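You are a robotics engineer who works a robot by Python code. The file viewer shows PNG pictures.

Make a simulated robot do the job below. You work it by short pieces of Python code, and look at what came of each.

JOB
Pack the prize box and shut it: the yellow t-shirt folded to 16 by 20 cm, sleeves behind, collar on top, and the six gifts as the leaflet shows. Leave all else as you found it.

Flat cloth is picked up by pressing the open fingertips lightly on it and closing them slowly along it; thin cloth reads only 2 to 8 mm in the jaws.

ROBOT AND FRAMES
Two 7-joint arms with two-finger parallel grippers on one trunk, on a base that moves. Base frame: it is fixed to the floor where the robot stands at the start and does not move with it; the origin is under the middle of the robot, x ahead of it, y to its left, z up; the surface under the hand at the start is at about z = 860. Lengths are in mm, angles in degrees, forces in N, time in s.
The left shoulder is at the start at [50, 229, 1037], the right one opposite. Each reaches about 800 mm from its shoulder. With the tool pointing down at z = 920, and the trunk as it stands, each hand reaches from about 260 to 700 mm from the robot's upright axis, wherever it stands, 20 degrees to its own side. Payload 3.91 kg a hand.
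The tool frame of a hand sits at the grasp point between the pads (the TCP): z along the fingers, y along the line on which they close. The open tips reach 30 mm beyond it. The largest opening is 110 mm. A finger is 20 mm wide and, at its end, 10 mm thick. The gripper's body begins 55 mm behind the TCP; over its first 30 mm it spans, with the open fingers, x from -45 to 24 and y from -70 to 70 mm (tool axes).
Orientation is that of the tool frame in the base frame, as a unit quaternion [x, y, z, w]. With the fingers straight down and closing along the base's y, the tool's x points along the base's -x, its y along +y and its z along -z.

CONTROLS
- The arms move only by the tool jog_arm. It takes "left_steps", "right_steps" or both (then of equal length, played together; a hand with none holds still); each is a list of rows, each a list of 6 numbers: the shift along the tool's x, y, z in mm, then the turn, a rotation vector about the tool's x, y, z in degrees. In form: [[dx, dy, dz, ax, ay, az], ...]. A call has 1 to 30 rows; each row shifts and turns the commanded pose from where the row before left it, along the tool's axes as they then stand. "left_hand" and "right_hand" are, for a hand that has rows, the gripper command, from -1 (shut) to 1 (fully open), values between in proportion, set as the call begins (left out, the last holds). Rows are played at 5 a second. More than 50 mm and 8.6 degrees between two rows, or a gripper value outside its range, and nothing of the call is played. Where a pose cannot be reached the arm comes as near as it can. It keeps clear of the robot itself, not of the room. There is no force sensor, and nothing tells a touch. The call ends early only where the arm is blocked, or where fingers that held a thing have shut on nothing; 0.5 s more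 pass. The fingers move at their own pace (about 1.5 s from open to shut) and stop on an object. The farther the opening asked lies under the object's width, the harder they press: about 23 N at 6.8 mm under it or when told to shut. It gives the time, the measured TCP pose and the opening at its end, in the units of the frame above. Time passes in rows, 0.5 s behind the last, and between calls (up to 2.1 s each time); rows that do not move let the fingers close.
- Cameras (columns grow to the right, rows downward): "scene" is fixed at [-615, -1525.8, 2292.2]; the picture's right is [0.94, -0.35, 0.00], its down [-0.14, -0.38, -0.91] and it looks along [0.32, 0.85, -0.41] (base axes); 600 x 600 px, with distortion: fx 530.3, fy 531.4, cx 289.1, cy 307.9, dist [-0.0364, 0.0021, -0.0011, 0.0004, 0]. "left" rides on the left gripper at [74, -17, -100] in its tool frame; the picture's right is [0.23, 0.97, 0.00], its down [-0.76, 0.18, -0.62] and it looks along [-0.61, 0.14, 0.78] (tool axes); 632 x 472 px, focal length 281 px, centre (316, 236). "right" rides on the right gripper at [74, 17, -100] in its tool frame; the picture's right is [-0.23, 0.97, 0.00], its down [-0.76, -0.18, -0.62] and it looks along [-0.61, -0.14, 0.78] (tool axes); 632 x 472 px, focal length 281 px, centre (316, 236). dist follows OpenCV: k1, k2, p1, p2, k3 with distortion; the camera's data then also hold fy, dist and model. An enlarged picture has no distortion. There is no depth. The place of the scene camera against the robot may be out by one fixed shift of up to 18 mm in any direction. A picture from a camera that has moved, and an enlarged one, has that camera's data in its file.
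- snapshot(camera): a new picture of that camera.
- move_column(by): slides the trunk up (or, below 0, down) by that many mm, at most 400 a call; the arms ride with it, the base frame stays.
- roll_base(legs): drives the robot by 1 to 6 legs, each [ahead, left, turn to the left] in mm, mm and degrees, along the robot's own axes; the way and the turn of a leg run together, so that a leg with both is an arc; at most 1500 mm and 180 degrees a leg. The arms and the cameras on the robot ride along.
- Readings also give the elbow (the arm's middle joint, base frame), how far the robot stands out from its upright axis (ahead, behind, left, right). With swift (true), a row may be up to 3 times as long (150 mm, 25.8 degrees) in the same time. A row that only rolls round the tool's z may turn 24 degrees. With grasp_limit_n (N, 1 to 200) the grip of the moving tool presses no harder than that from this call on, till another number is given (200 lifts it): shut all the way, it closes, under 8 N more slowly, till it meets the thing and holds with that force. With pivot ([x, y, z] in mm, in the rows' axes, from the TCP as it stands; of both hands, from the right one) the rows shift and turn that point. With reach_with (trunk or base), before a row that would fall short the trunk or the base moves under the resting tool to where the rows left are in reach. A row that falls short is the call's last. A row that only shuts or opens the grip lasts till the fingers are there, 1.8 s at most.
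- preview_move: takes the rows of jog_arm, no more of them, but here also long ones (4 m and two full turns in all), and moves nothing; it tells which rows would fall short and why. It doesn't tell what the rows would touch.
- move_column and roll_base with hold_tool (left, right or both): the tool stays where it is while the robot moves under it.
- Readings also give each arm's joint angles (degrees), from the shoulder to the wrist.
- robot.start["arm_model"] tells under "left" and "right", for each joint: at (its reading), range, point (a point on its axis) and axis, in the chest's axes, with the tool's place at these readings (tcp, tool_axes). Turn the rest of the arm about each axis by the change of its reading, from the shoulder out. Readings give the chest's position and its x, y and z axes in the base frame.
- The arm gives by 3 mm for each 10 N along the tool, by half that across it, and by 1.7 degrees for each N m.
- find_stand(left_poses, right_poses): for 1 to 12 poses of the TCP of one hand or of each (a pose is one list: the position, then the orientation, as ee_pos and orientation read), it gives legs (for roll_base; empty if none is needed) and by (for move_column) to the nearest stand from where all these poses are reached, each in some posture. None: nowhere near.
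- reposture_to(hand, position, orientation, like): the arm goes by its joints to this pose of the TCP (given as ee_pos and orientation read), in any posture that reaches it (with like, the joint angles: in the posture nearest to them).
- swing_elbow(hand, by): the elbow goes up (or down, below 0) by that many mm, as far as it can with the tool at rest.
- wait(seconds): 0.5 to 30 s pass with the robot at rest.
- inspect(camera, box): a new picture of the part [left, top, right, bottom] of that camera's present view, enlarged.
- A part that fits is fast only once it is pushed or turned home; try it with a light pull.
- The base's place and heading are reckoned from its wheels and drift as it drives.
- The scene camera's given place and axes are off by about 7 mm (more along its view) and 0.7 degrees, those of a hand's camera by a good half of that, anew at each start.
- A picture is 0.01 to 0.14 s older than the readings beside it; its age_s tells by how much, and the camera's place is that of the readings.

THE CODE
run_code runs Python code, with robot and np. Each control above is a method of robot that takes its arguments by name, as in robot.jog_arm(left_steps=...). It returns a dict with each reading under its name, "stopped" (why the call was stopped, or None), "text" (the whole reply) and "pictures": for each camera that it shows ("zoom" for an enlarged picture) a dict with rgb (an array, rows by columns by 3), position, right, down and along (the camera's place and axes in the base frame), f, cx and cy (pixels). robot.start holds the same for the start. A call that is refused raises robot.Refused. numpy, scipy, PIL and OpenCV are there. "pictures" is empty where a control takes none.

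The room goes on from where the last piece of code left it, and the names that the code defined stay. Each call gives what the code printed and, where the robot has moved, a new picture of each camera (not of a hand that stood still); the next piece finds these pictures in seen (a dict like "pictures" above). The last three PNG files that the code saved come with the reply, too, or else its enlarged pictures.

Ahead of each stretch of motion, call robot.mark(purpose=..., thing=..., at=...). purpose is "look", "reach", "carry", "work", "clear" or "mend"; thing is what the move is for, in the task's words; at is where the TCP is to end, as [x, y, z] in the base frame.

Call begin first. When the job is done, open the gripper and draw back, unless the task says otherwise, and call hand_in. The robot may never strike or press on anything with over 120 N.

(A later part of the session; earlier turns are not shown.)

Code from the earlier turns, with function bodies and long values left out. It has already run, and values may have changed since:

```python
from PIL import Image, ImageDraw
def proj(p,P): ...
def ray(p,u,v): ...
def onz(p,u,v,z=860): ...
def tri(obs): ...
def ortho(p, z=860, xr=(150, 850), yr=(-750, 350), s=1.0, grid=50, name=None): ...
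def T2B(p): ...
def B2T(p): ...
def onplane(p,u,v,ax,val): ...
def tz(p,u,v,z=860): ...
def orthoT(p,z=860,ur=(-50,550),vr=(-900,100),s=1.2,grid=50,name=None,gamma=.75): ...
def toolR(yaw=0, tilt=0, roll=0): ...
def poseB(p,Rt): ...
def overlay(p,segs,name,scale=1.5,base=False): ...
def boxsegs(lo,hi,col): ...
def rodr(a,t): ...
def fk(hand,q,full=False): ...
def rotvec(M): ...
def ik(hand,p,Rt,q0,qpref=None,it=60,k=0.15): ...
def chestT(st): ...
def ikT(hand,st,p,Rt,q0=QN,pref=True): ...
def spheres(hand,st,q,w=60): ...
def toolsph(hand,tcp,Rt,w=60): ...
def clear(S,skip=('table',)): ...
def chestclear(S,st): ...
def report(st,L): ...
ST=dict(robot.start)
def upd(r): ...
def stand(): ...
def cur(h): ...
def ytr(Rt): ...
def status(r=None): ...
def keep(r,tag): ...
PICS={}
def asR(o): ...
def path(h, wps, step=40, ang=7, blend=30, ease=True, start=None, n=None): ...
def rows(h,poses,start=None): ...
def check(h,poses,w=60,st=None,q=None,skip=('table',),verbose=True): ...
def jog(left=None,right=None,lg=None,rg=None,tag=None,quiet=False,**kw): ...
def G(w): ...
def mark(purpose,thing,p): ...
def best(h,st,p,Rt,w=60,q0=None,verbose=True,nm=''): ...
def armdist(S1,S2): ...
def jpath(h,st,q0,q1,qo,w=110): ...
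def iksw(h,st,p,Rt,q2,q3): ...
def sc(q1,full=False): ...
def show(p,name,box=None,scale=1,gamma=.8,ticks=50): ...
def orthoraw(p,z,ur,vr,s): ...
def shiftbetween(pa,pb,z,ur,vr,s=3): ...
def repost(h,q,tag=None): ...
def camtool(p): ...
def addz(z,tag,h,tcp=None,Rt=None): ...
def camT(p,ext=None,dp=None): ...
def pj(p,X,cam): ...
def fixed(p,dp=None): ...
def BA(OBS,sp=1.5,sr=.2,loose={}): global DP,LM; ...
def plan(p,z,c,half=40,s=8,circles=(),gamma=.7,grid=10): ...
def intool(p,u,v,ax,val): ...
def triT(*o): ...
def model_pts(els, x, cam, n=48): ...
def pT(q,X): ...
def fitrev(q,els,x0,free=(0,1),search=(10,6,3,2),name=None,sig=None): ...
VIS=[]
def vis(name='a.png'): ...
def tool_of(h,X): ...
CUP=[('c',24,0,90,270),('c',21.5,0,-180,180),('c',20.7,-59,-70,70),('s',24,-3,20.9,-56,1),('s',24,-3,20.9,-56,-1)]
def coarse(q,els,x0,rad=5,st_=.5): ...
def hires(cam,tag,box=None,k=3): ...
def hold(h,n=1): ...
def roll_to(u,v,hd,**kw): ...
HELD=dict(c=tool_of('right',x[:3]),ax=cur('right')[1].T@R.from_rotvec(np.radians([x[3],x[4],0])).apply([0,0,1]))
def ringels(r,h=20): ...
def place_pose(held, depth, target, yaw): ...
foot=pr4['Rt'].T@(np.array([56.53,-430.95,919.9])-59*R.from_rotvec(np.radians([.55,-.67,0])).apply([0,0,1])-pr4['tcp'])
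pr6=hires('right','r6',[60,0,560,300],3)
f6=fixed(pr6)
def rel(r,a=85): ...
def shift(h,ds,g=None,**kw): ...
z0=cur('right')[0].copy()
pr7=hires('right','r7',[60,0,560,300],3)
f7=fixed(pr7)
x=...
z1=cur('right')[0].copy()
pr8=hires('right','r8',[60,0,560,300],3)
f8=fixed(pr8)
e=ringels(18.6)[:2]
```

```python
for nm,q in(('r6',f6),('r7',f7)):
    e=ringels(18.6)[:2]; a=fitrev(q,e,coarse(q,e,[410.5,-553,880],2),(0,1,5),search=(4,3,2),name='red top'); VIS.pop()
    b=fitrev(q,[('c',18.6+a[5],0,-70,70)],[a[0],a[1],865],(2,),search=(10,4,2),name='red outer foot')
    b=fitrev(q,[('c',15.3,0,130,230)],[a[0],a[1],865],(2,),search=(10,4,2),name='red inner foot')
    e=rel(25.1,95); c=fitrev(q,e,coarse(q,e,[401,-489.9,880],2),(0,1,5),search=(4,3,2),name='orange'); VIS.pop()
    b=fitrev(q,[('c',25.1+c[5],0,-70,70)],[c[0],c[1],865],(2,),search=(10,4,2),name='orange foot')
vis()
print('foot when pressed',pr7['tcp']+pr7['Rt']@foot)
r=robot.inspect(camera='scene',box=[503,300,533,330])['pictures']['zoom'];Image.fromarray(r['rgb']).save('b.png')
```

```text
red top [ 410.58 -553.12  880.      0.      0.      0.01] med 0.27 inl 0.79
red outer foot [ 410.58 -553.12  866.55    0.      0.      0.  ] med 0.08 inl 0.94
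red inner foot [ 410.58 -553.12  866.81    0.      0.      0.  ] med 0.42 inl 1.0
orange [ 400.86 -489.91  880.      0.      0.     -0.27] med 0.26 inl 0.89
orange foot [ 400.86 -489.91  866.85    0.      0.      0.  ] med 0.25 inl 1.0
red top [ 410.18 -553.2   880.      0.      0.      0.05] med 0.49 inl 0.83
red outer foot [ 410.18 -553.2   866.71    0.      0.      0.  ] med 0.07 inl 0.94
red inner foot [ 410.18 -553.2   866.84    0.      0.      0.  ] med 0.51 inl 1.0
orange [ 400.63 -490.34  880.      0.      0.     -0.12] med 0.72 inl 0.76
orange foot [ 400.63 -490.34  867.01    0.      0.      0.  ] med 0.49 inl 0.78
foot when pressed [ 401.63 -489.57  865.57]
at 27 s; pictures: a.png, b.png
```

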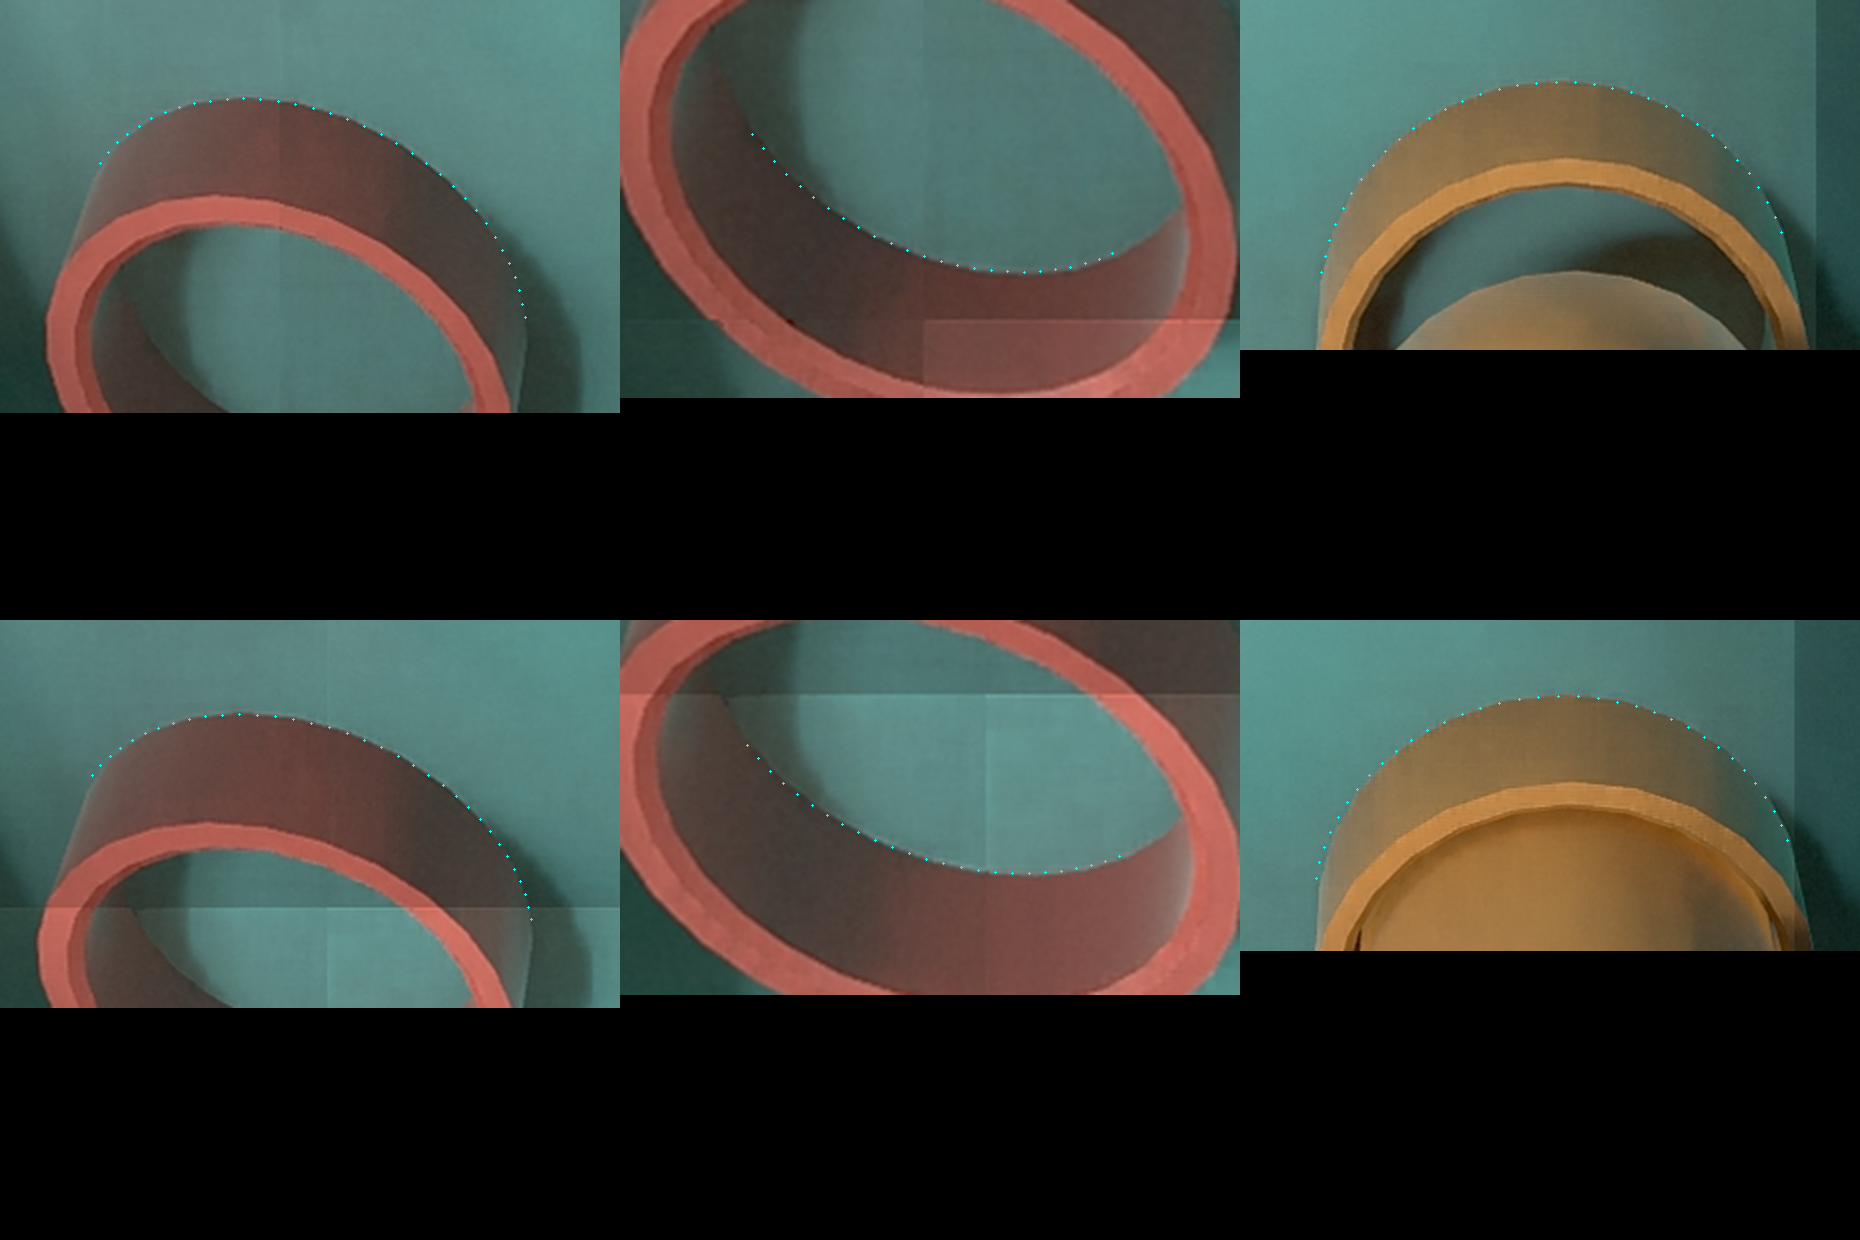

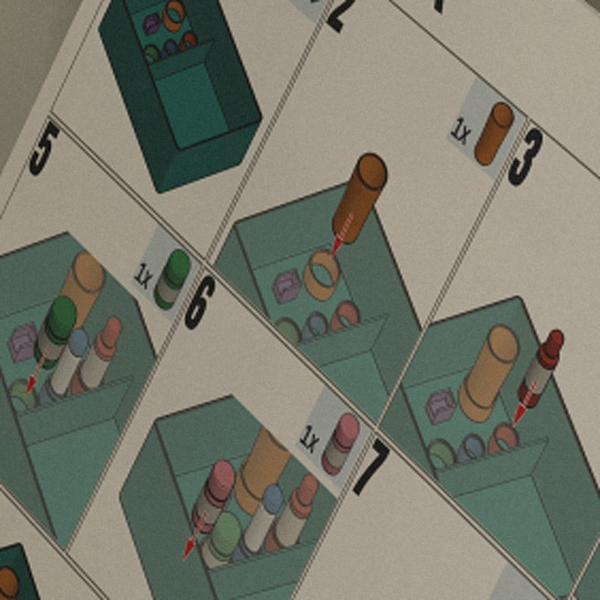

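```python
mark('work','cup',z1)
shift('right',[(0,0,7),(0,0,7),(0,0,0),(0,0,-7),(0,0,-6),(0,0,-4),(0,0,-3),(0,0,-2.5),(0,0,-1.5),(0,0,0)])
z2_=cur('right')[0].copy(); print('pressed',z2_-z1,'commanded z',945.3+14-24)
def camz(h): return B2T(robot.snapshot(camera=h)['pictures'][h]['position'])
c0=camz('right'); im0=robot.inspect(camera='right',box=[140,40,400,235])['pictures']['zoom']['rgb']
shift('right',[(0,0,4),(0,0,3.4),(0,0,1.4)])
print('after pull',cur('right')[0]-z2_,camz('right')-c0,'commanded z',935.3+8.8)
im1=robot.inspect(camera='right',box=[140,40,400,235])['pictures']['zoom']['rgb']
Image.fromarray(np.hstack([im0,im1,np.clip(np.abs(im0.astype(int)-im1)*4,0,255).astype('u1')])).save('a.png')
```

```text
left [ 118.7 -198.4 1017.8] ytr [ 5.4 39.   1.2] w 109.9 q [  27    4  -37  118    2 -102   26] elbow [-190.  -95.  964.]
right [ 396.7 -490.7  942.4] ytr [14.6 19.8 -0.3] w 46.7 q [ 56  33 -45  63  47 -78  20] elbow [  79. -662. 1096.]
stand [-310.4 -385.4   18.7 1233. ] t 29.4
pressed [ 0.38  0.13 -0.3 ] commanded z 935.3
left [ 119.9 -198.2 1017.1] ytr [ 5.4 39.   1.2] w 109.9 q [  27    4  -37  118    2 -102   26] elbow [-190.  -95.  965.]
right [ 396.8 -490.8  943.9] ytr [14.6 19.4 -0.2] w 46.7 q [ 57  34 -46  63  48 -78  21] elbow [  82. -665. 1100.]
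stand [-309.  -385.4   18.7 1233.1] t 30.6
after pull [ 0.13 -0.06  1.5 ] [ 0.82 -0.25  2.2 ] commanded z 944.0999999999999
at 31 s; pictures: scene, a.png
```

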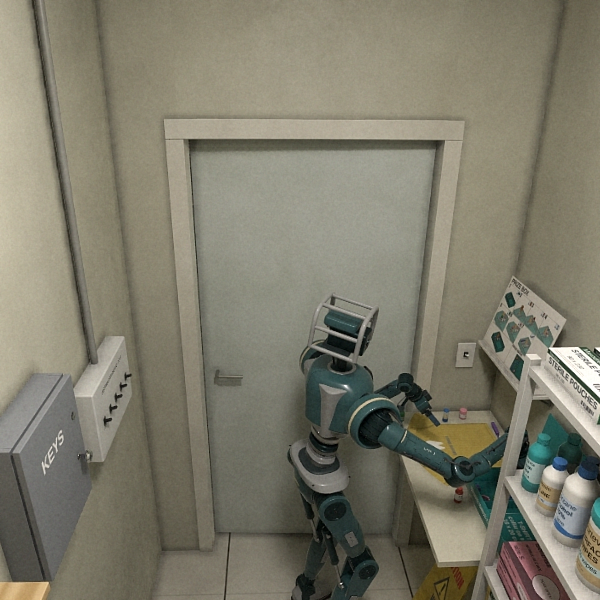

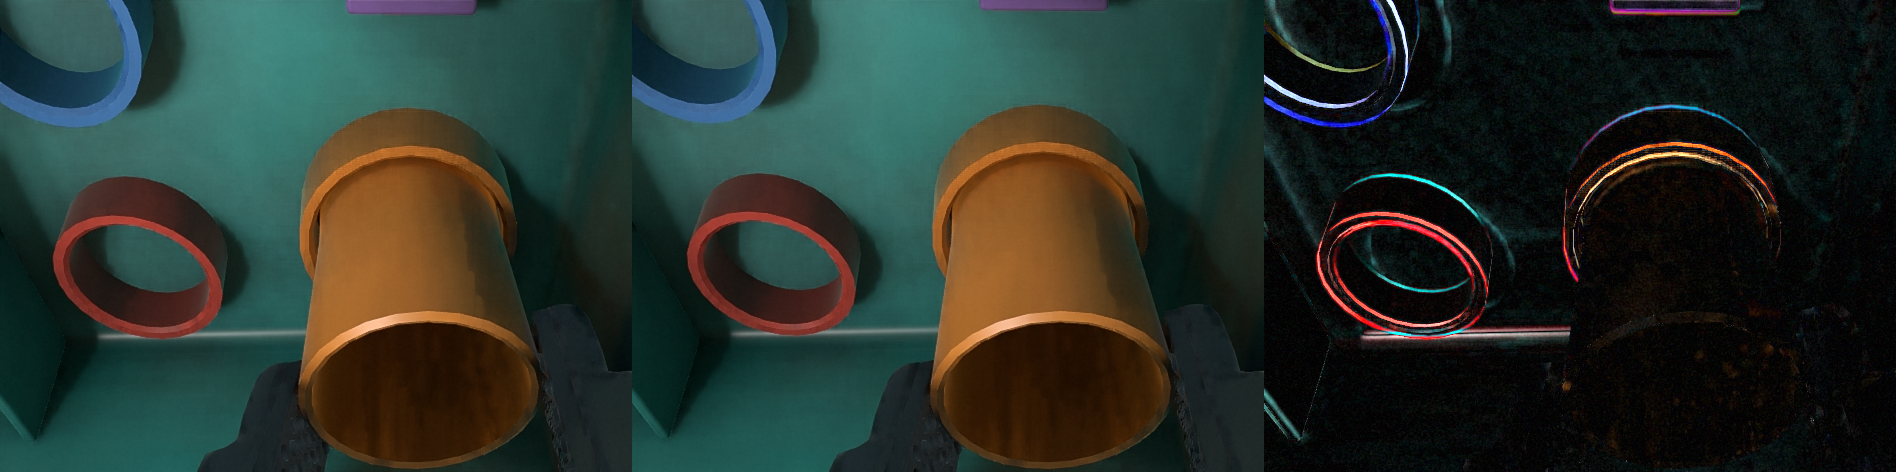

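```python
pr9=hires('right','r9',[60,0,560,300],3)
def edgerows(p,x0,x1,y0,y1):
    g=p['rgb'][y0:y1,x0:x1].astype(float).mean(1); g=g[:,0]; d=np.gradient(g); return d,y0
for k in('r7','r8','r9'):
    d,y0=edgerows(PICS[k],735,750,235,335); o=[]
    for i in range(2,len(d)-2):
        if abs(d[i])>6 and abs(d[i])>=abs(d[i-1]) and abs(d[i])>abs(d[i+1]): w=abs(d[i-2:i+3]); o.append(round(float(y0+i+(w*np.arange(-2,3)).sum()/w.sum()),1))
    print(k,o,PICS[k]['tcp'].round(2),ytr(PICS[k]['Rt']))
r=upd(robot.wait(seconds=0.5)); status(r)
pr10=hires('right','r10',[60,0,560,300],3)
d,y0=edgerows(pr10,735,750,235,335); print([y0+i for i in range(2,len(d)-2) if abs(d[i])>6 and abs(d[i])>=abs(d[i-1]) and abs(d[i])>abs(d[i+1])],pr10['tcp'])
Image.fromarray(np.hstack([PICS[k]['rgb'][230:500,590:900] for k in('r7','r8','r9','r10')])).resize((1860,405),Image.LANCZOS).save('a.png')
```

```text
r7 [255.2, 302.6, 314.6] [ 396.07 -490.79  942.51] [14.53 19.59 -0.27]
r8 [247.0, 293.0, 305.3] [ 396.05 -490.65  945.5 ] [14.55 19.43 -0.2 ]
r9 [248.4, 295.6, 308.2] [ 396.71 -490.86  943.95] [14.54 19.4  -0.2 ]
left [ 119.9 -198.2 1017. ] ytr [ 5.4 39.   1.2] w 109.9 q [  27    4  -37  118    2 -102   26] elbow [-190.  -95.  965.]
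right [ 396.9 -490.8  944.3] ytr [14.5 19.4 -0.2] w 46.7 q [ 57  34 -46  63  48 -78  21] elbow [  82. -665. 1100.]
stand [-309.1 -385.5   18.7 1233.1] t 31.1
[247, 294, 306] [ 396.74 -490.87  944.3 ]
at 31 s; pictures: scene, a.png
```

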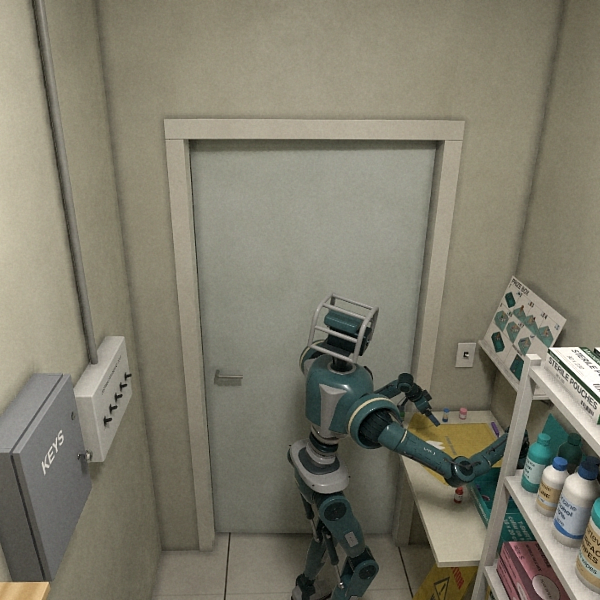

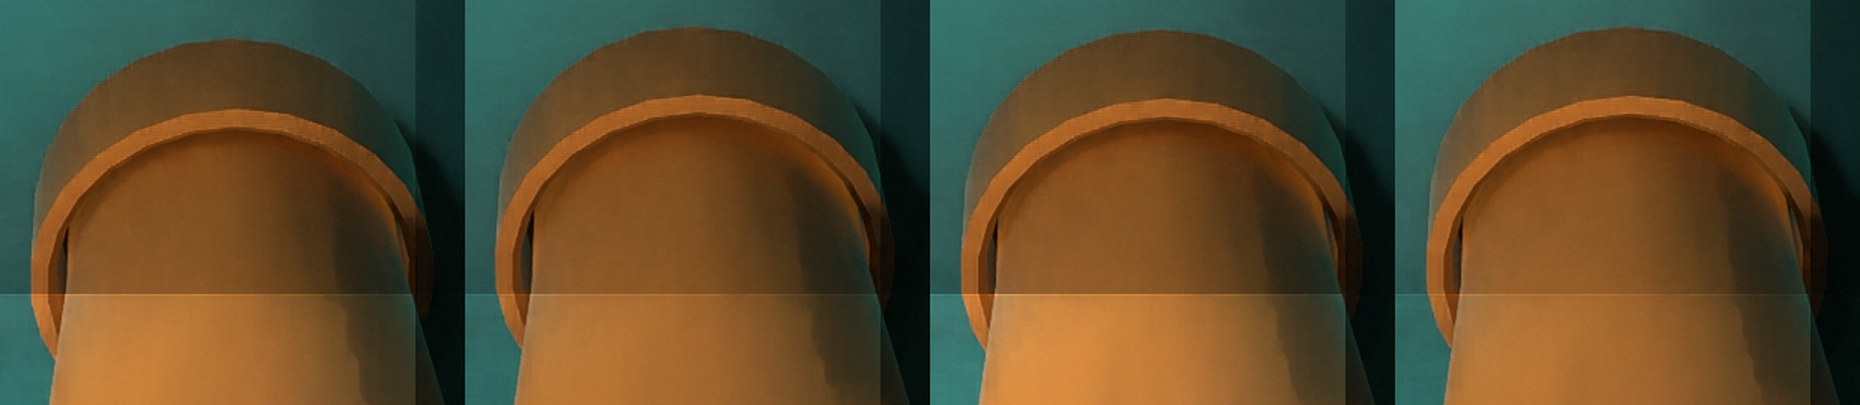

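```python
mark('work','cup',z1)
shift('right',[(0,0,7.5),(0,0,7.5),(0,0,-7),(0,0,-6),(-.3,0,-4),(-.2,0,-3),(0,0,-2),(0,0,0),(0,0,4.3)])
mark('clear','cup',z1+[-40,0,60])
shift('right',[(0,0,0)],g=G(53.5))
p,Rt=cur('right')
ps_=path('right',[(p+[-3,0,22],None),(p+[-45,-10,55],None),((200,-535,1025),(15,20)),((125,-550,1000),(15,20))],step=45,blend=25); check('right',ps_,55)
mark('reach','tooth gel',(143,-547,938))
jog(right=ps_)
pr11=hires('right','r11',[60,0,560,300],3); show(pr11,'a.png',ticks=100)
```

```text
left [ 119.7 -198.2 1016.8] ytr [ 5.4 39.   1.2] w 109.9 q [  27    4  -37  118    2 -102   26] elbow [-190.  -95.  965.]
right [ 396.5 -490.8  942.6] ytr [14.6 19.6 -0.2] w 46.7 q [ 57  34 -46  63  48 -78  21] elbow [  80. -665. 1099.]
stand [-309.4 -385.4   18.7 1233. ] t 33.2
left [ 119.9 -198.1 1017.1] ytr [ 5.4 39.   1.2] w 109.9 q [  27    4  -37  118    2 -102   26] elbow [-190.  -95.  965.]
right [ 396.1 -491.   941.4] ytr [14.5 19.5 -0.3] w 53.6 q [ 57  34 -46  63  48 -78  21] elbow [  81. -665. 1098.]
stand [-309.1 -385.5   18.7 1233.1] t 33.8
right rows 8 clear (32, 'lid1', 16, 0) ikerr 0.0 chest 145 margin 6 q_end [ 25.  74. -33. 138.  58. -85.  58.]
left [ 119.9 -198.1 1017. ] ytr [ 5.4 39.   1.2] w 109.9 q [  27    4  -37  118    2 -103   26] elbow [-190.  -95.  964.]
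right [ 124.3 -551.6 1000.5] ytr [15.6 20.1 -0. ] w 53.6 q [ 25  75 -34 138  58 -84  58] elbow [ -43. -850. 1158.]
stand [-309.1 -385.5   18.7 1232.3] t 35.8
at 36 s; pictures: scene, right, a.png
```

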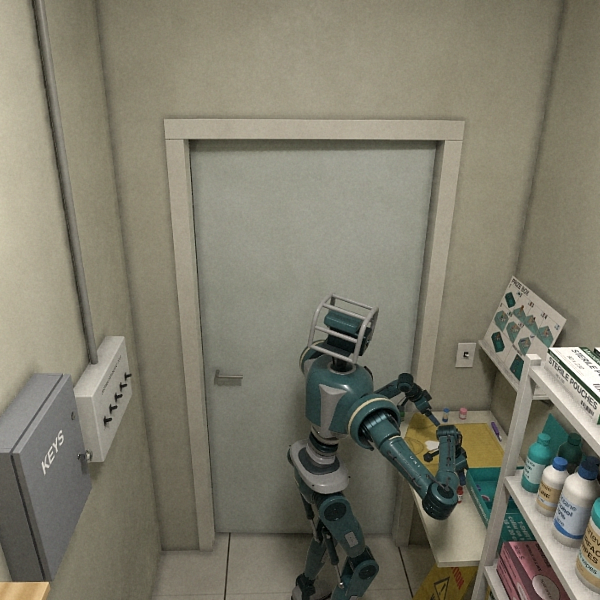

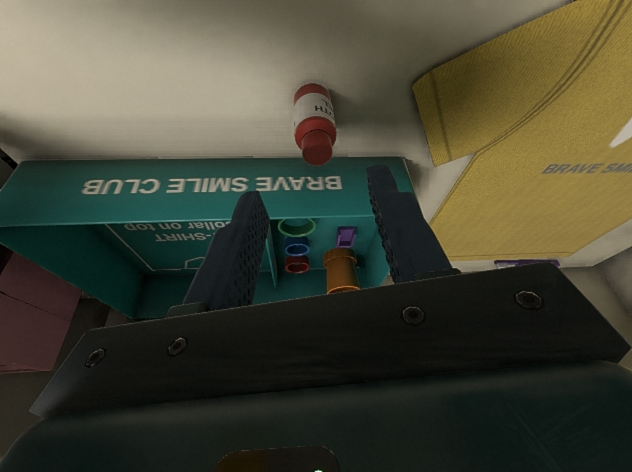

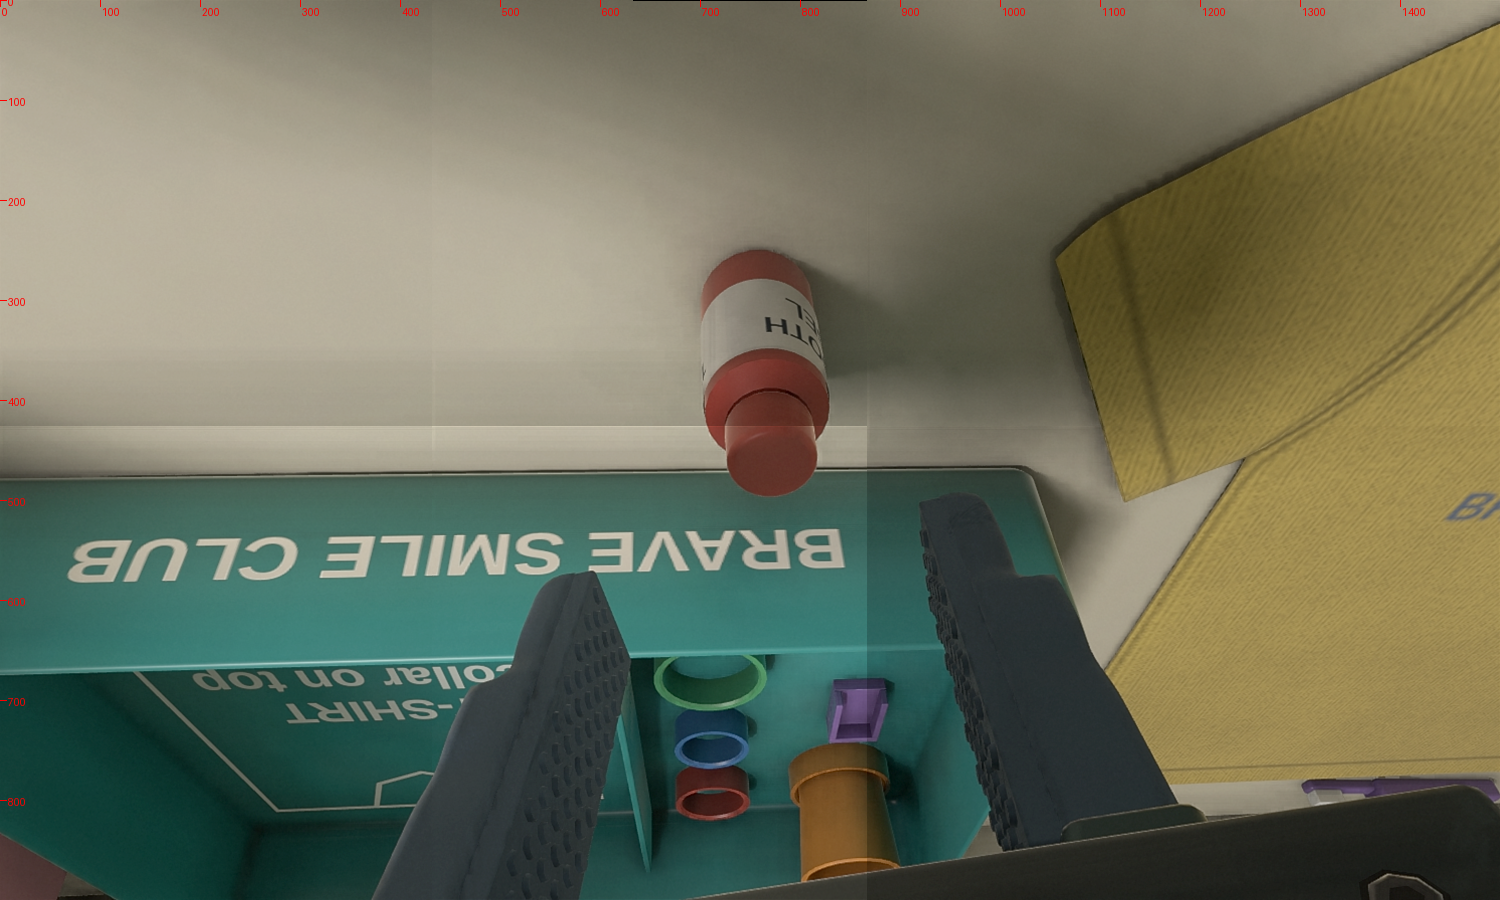

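```python
f11=fixed(pr11); f3=fixed(PICS['r3'])
print(tz(f11,771,462,921),tz(f3,108,866,921), triT((f11,771,462),(f3,108,866)))
for q,c in((f11,[152,-543]),(f3,[150,-544])):
    e=[('c',14.4,0,-75,75),('s',14.4,3,14.4,38,1),('s',14.4,3,14.4,38,-1)]
    a=fitrev(q,e,coarse(q,e,[*c,861],5),(0,1,5),search=(5,3,2),name='body')
    e=[('c',9.8,0,100,260),('s',9.8,-2,9.8,-11,1),('s',9.8,-2,9.8,-11,-1)]
    b=fitrev(q,e,[a[0],a[1],920.5],(2,5),search=(8,4,2),name='cap')
vis()
```

```text
[ 153.2 -542.6  921. ] [ 146.  -540.4  921. ] (array([ 153.7, -543.2,  918.8]), array([1.3, 1.3]))
body [ 154.39 -541.63  861.      0.      0.      0.14] med 0.27 inl 0.86
cap [ 154.39 -541.63  919.43    0.      0.      0.58] med 0.79 inl 0.56
body [ 151.67 -542.52  861.      0.      0.     -0.06] med 0.23 inl 0.84
cap [ 151.67 -542.52  922.46    0.      0.     -0.64] med 0.26 inl 0.84
at 36 s; pictures: a.png
```

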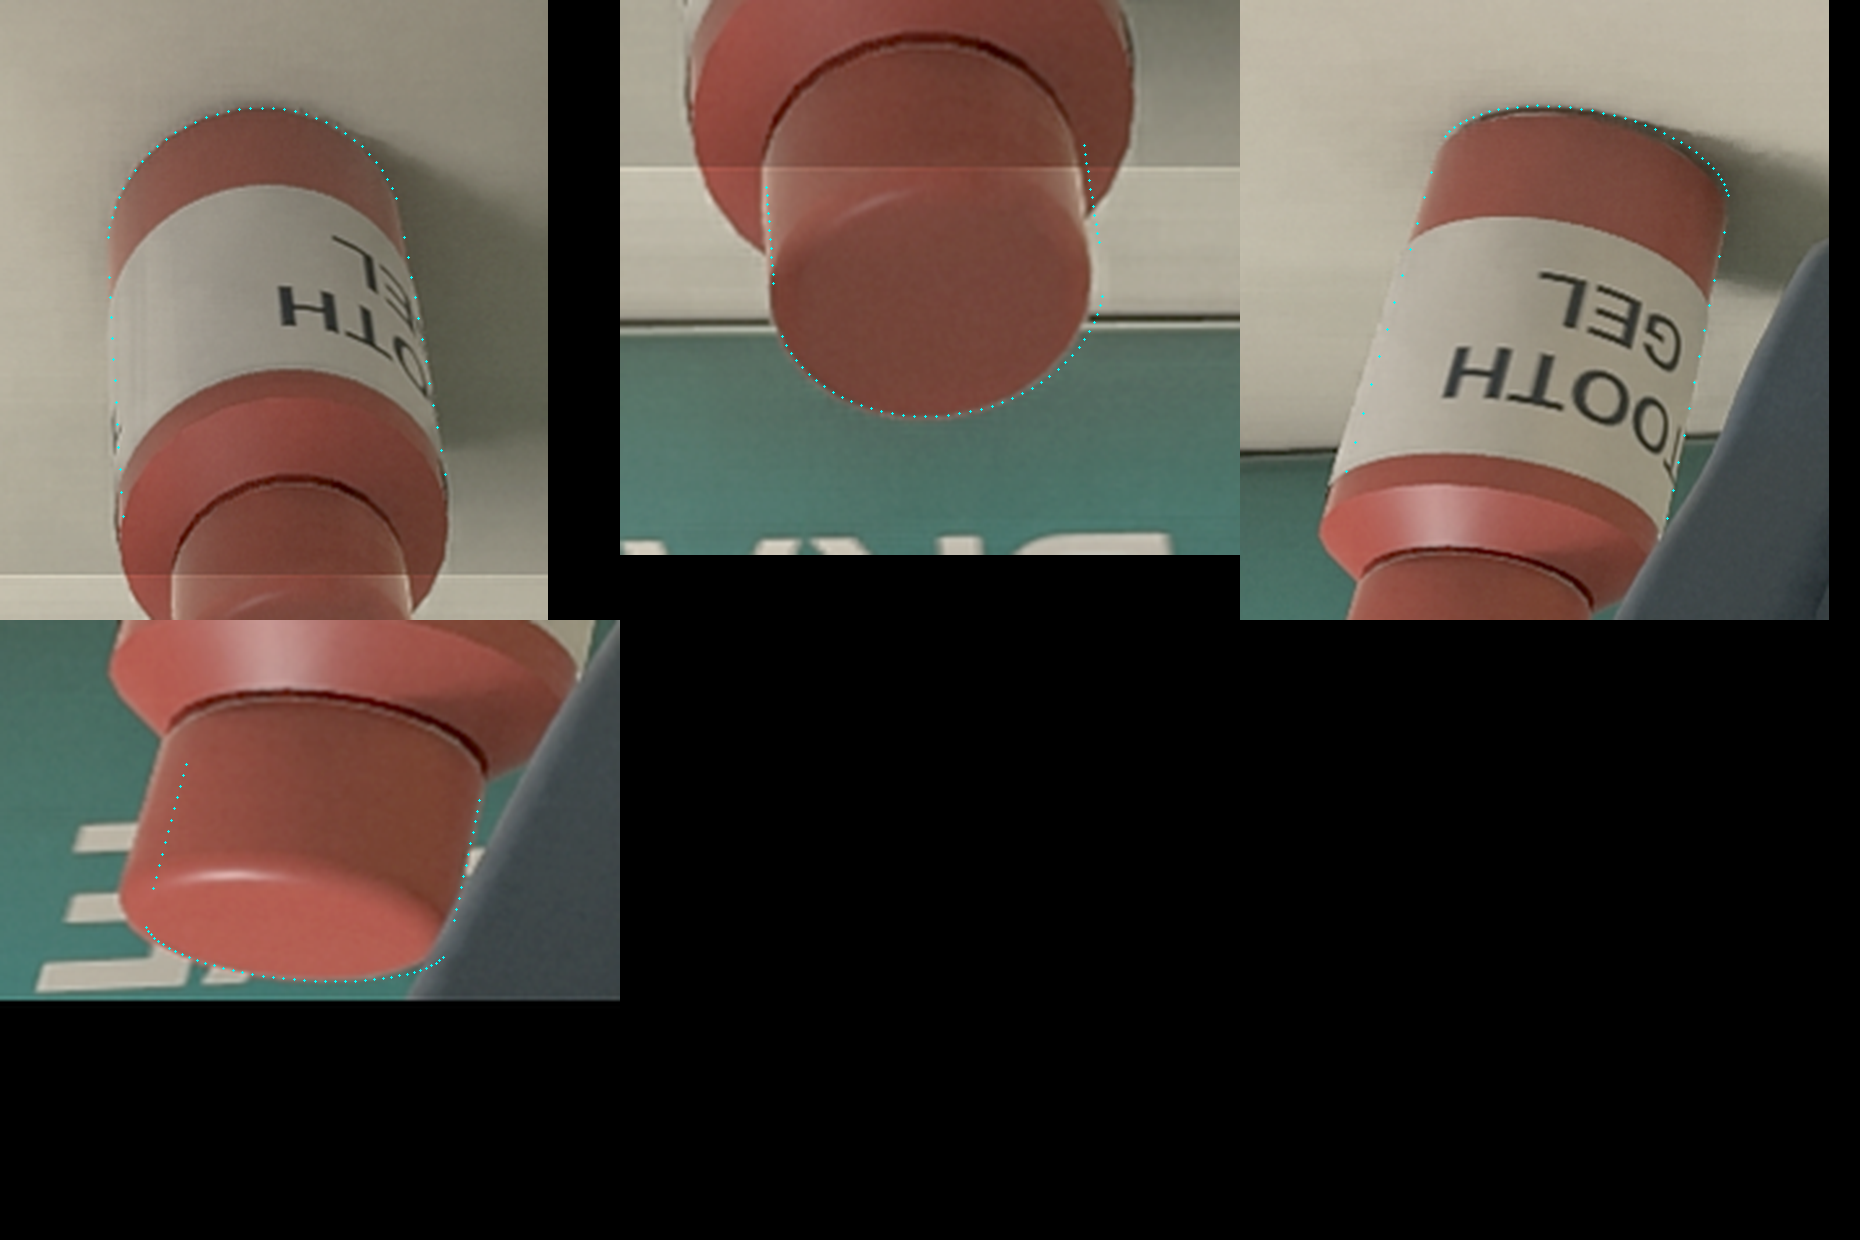

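```python
Rg=toolR(15,20); Pg=np.array([153.7,-542.4,897.])-Rg[:,2]*22
ps_=path('right',[(Pg-Rg[:,2]*45,Rg),(Pg,Rg)],step=28,blend=15); check('right',ps_,48)
mark('reach','tooth gel',Pg)
jog(right=ps_,rg=G(46),quiet=True)
r=upd(robot.jog_arm(right_steps=[[0]*6],right_hand=-1)); status(r)
pr12=hires('right','r12',[120,0,520,300],3); show(pr12,'a.png',ticks=100); q=fixed(pr12)
RED=[('c',14.5,0,-75,75),('s',14.5,3,14.5,22,1),('s',14.5,3,14.5,22,-1),('c',10,59,110,250),('c',10,47,-70,70)]
a=fitrev(q,RED[:3],coarse(q,RED[:3],[153.7,-542.4,861],4),(0,1,5),search=(5,3,2),name='body')
a=fitrev(q,RED[:4],a[:3],(0,1,2,3,4),search=(6,3,2),name='all',sig=(2,2,2,1,1)); print(tool_of('right',a[:3])); vis('b.png')
```

```text
right rows 5 clear (109, 'shelf', 5, 3) ikerr 0.0 chest 147 margin 7 q_end [ 20.  67. -41. 128.  45. -77.  56.]
left [ 119.9 -198.2 1017. ] ytr [ 5.4 39.   1.2] w 109.9 q [  27    4  -37  118    2 -103   26] elbow [-190.  -95.  964.]
right [ 147.  -544.   917.7] ytr [15.  20.1  0.1] w 27.6 q [ 20  67 -41 128  45 -77  55] elbow [ -43. -833. 1112.]
stand [-309.1 -385.5   18.7 1232.3] t 38.2
body [ 153.43 -542.51  861.      0.      0.      0.12] med 0.27 inl 0.93
all [ 152.42 -542.59  862.38    0.47   -0.85    0.  ] med 0.2 inl 0.92
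[13.68 -0.13 53.9 ]
at 38 s; pictures: scene, right, a.png, b.png
```

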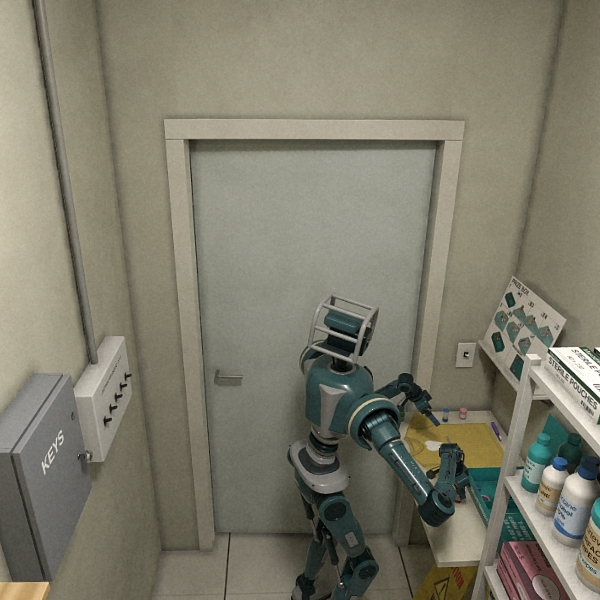

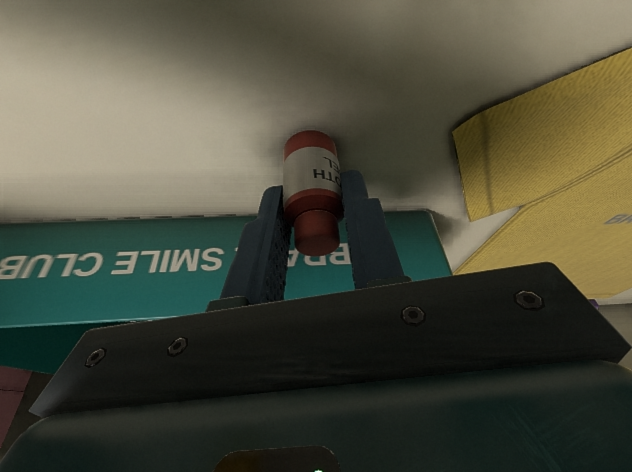

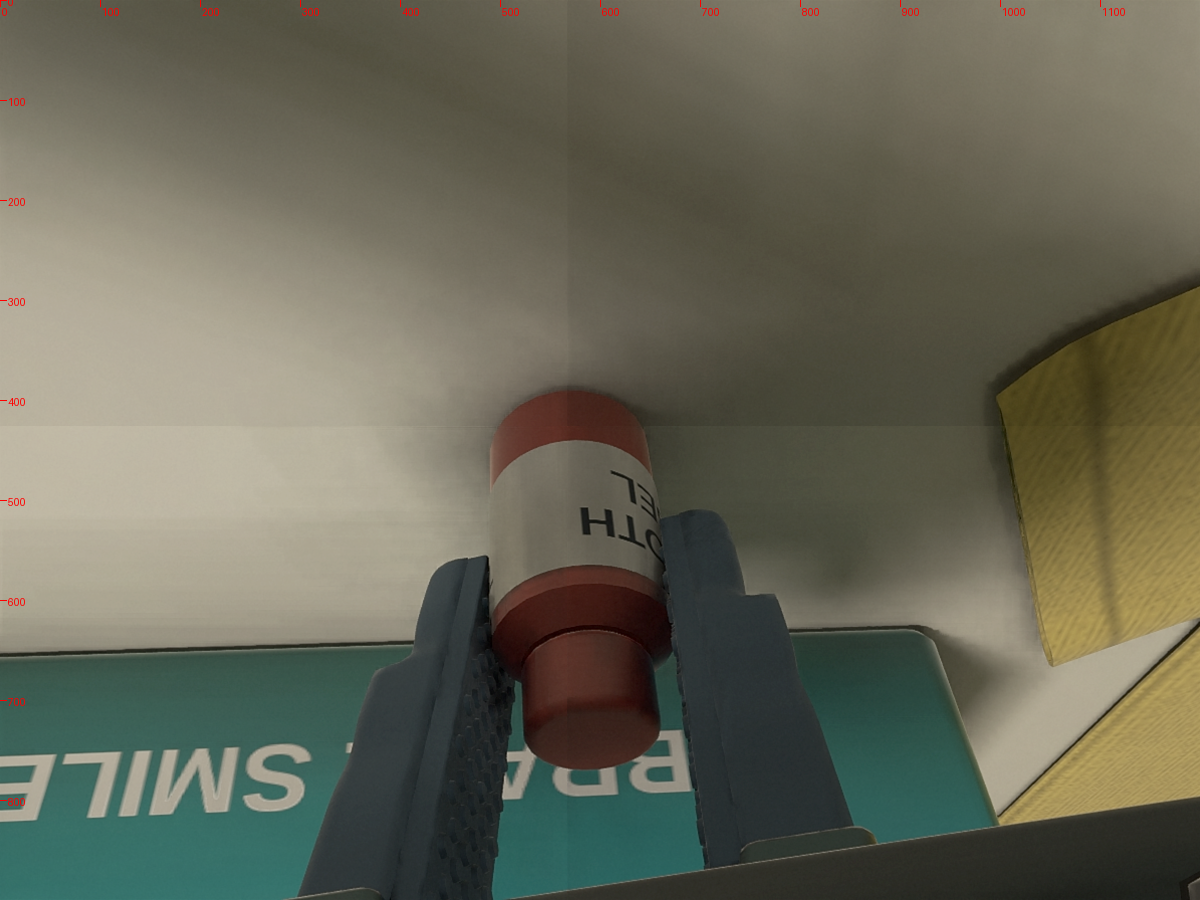

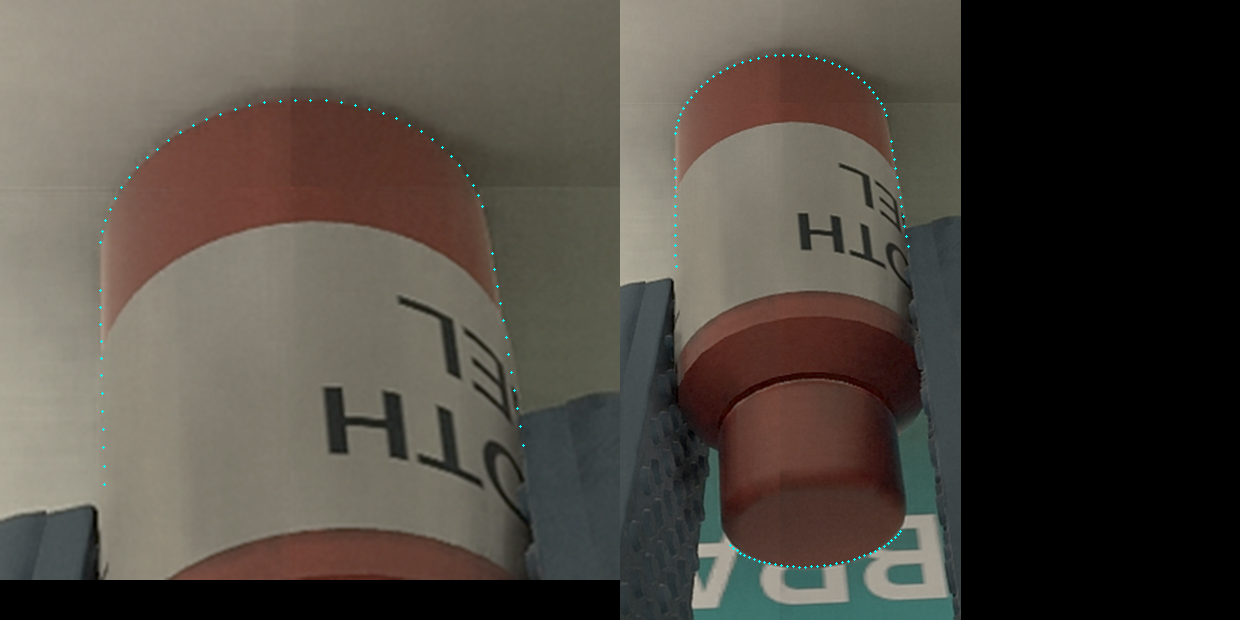

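```python
foot=pr12['Rt'].T@(np.array([153.0,-542.55,861.5])-pr12['tcp']); HELD=dict(c=foot,ax=pr12['Rt'].T@np.array([0,0,1.]))
P,Rt=place_pose(HELD,0,[410.4,-553.1,888],15); p,_=cur('right'); print(P,ytr(Rt),foot)
ps_=path('right',[(p+[0,0,60],None),(p+[25,0,98],None),(P+[-70,0,62],Rt),(P+[-8,0,35],Rt),(P,Rt)],step=42,blend=20); check('right',ps_,30)
print([(p_+R_@foot).round().tolist() for p_,R_ in ps_])
q_=np.array(ST['right_joint angles'])
for p_,R_ in ps_: q_,_=ikT('right',stand(),p_,R_,q_,False); print(spheres('right',stand(),q_)[4,:3].round(),end='')
```

```text
[ 404.12 -554.56  944.02] [15.   20.03  0.06] [13.14 -0.28 54.83]
right rows 10 clear (11, 'lid1', 13, 9) ikerr 0.0 chest 160 margin 13 q_end [ 54.  40. -42.  63.  51. -77.  13.]
[[153.0, -543.0, 886.0], [158.0, -543.0, 926.0], [182.0, -543.0, 955.0], [221.0, -545.0, 957.0], [262.0, -548.0, 955.0], [304.0, -551.0, 952.0], [344.0, -553.0, 947.0], [382.0, -553.0, 932.0], [407.0, -553.0, 904.0], [410.0, -553.0, 888.0]]
[ -39. -835. 1121.][ -32. -835. 1132.][ -18. -826. 1131.][  -4. -811. 1122.][  11. -794. 1115.][  27. -774. 1111.][  45. -751. 1109.][  61. -725. 1109.][  69. -704. 1105.][  70. -699. 1101.]
at 38 s; pictures: none, as the robot has not moved
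```

```python
mark('carry','tooth gel',P-[0,0,21])
jog(right=ps_)
pr13=hires('right','r13',[60,0,560,300],3); show(pr13,'a.png',ticks=100); q=fixed(pr13)
xs=pr13['tcp']+pr13['Rt']@foot; print('foot',xs)
fitrev(q,RED[:3],xs,(0,1,5),search=(5,3,2),name='foot')
e=rel(18.6,85); c=fitrev(q,e,coarse(q,e,[410.4,-553.1,880],3),(0,1,5),search=(4,3,2),name='red')
e=[('c',16.7,0,100,260),('c',14.1,0,-60,60)][:1]; b=fitrev(q,e,coarse(q,e,[355.5,-553,880],3),(0,1,5),search=(4,3,2),name='blue'); vis('b.png')
```

```text
left [ 119.9 -198.3 1017. ] ytr [ 5.4 39.   1.2] w 109.9 q [  27    4  -37  118    2 -102   26] elbow [-190.  -95.  965.]
right [ 404.2 -555.4  943. ] ytr [15.  20.1 -0. ] w 27.6 q [ 54  40 -42  63  51 -77  14] elbow [  69. -699. 1100.]
stand [-309.1 -385.6   18.7 1232.8] t 40.6
foot [ 410.42 -553.96  886.9 ]
foot [ 410.57 -554.02  886.9     0.      0.      0.14] med 0.44 inl 0.75
red [ 410.43 -554.09  880.      0.      0.     -0.3 ] med 0.29 inl 1.0
blue [ 356.1  -554.54  880.      0.      0.     -0.29] med 0.07 inl 1.0
at 41 s; pictures: scene, right, a.png, b.png
```

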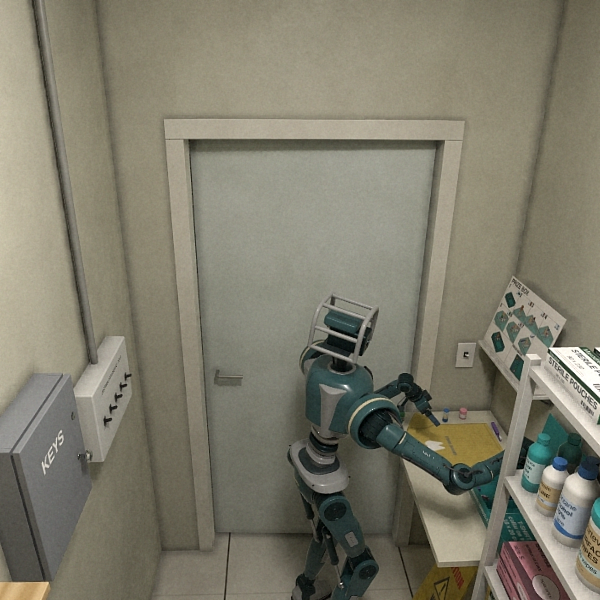

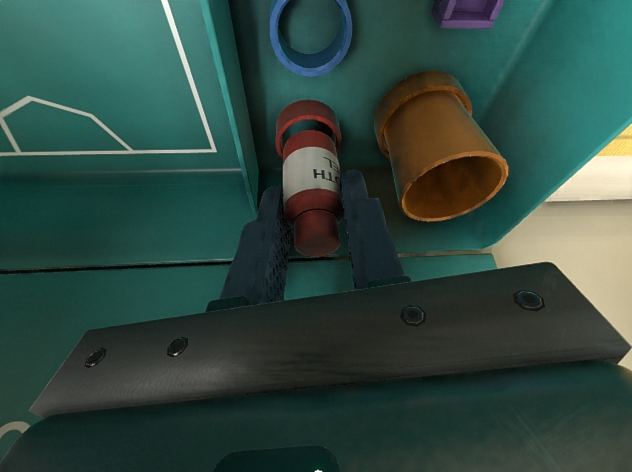

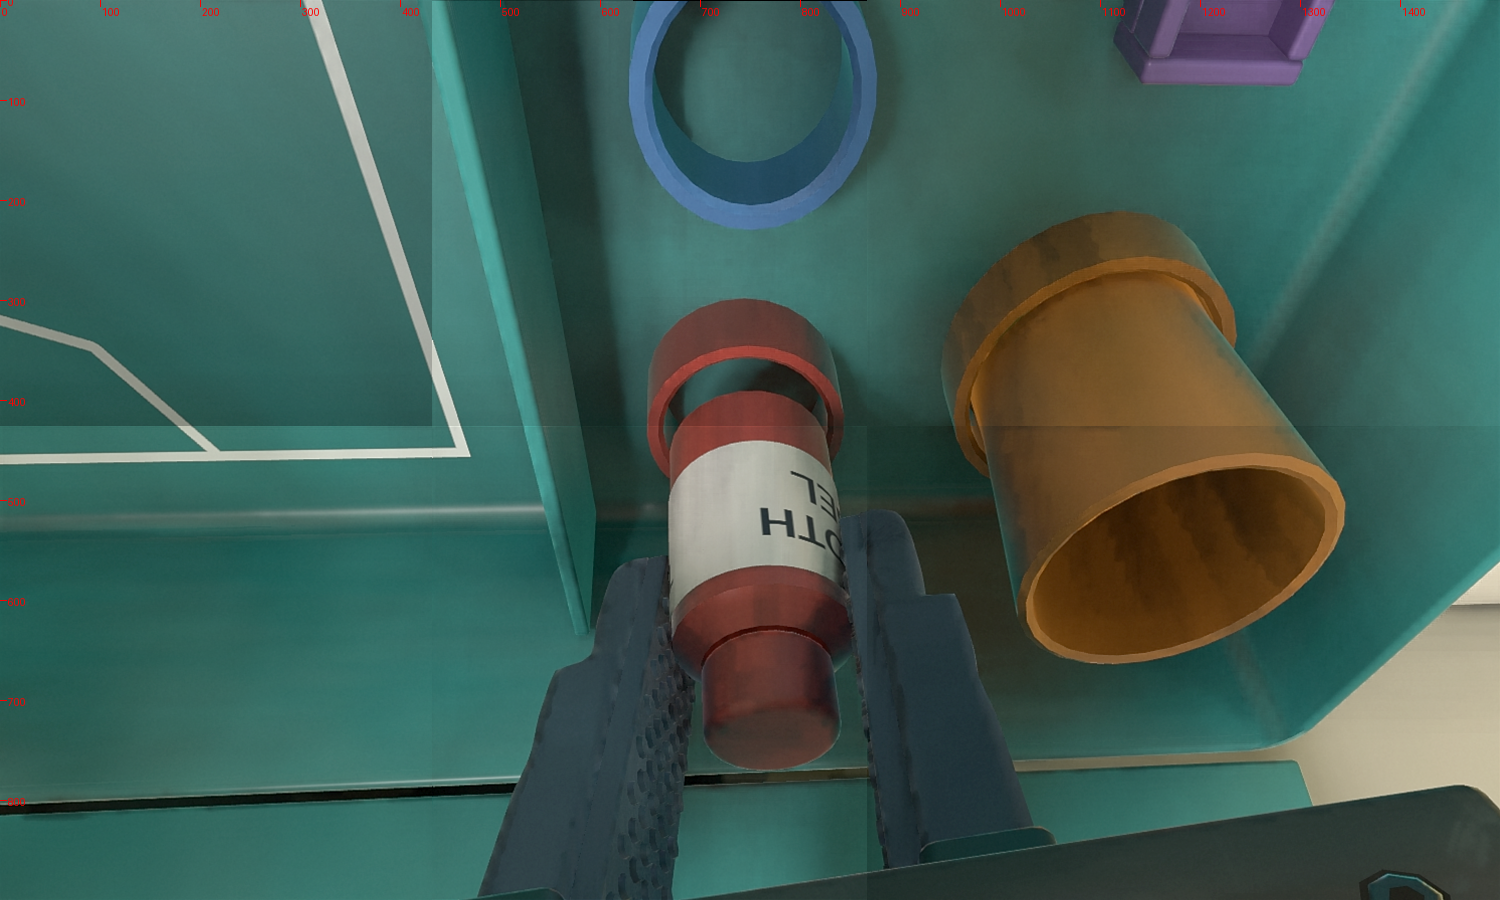

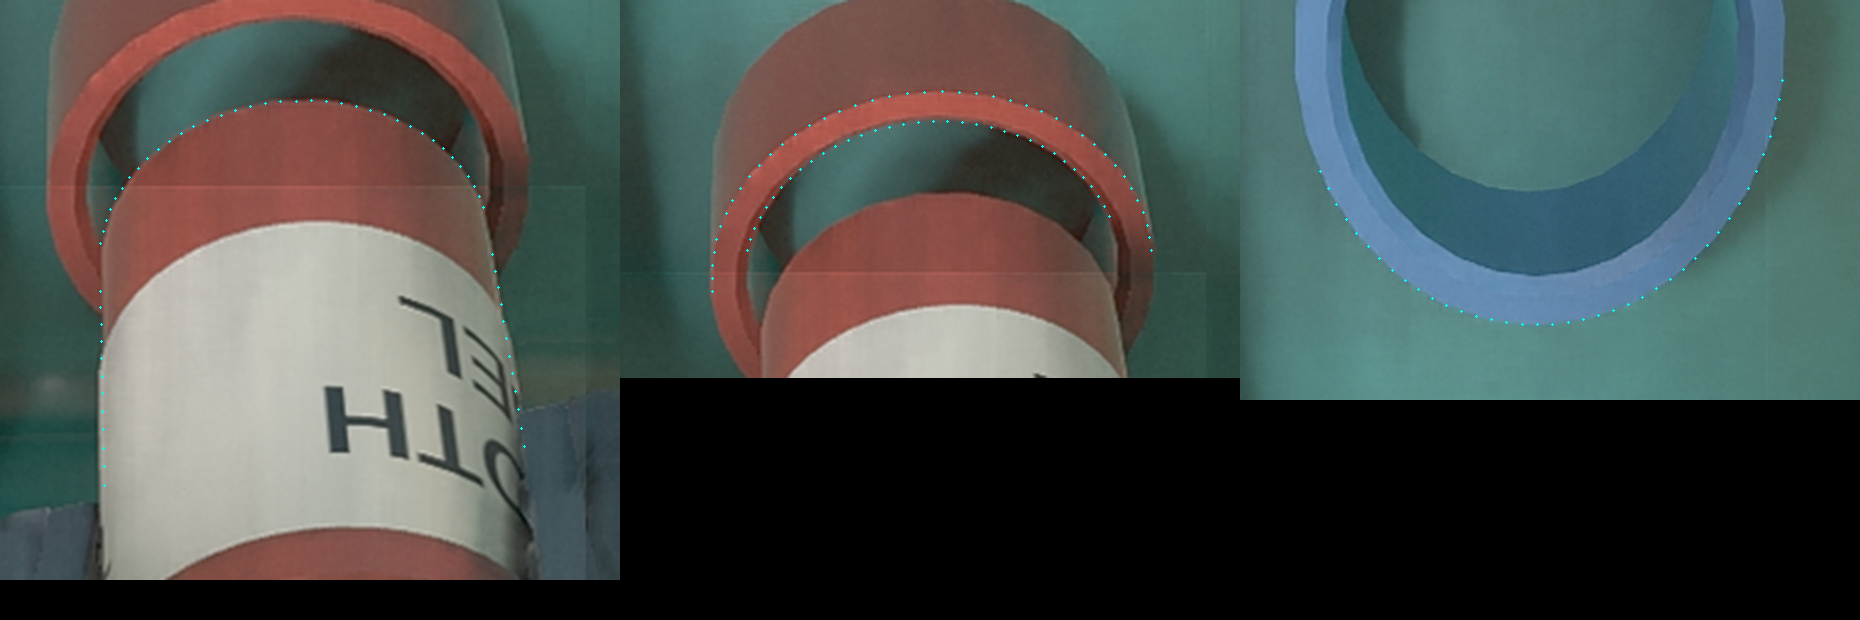

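```python
z0=cur('right')[0].copy()
mark('work','tooth gel',z0-[0,0,21])
shift('right',[(.5,0,-6),(0,0,-6),(0,0,-5),(0,0,-4),(0,0,-3),(0,0,-2.5),(0,0,-1.5)],quiet=True)
z1=cur('right')[0].copy(); print('moved',z1-z0,'commanded',944.02-28,'measured',z1[2])
im0=robot.inspect(camera='right',box=[190,60,450,255])['pictures']['zoom']['rgb']
over=z1[2]-(944.02-28)
shift('right',[(0,0,over*.6),(0,0,over*.4+1.5)],quiet=True)
print('after pull',cur('right')[0]-z1)
im1=robot.inspect(camera='right',box=[190,60,450,255])['pictures']['zoom']['rgb']
Image.fromarray(np.hstack([im0,im1,np.clip(np.abs(im0.astype(int)-im1)*4,0,255).astype('u1')])).save('a.png')
```

```text
moved [  0.76  -0.38 -20.8 ] commanded 916.02 measured 922.2
after pull [-0.19  0.25  0.2 ]
at 43 s; pictures: scene, right, a.png
```

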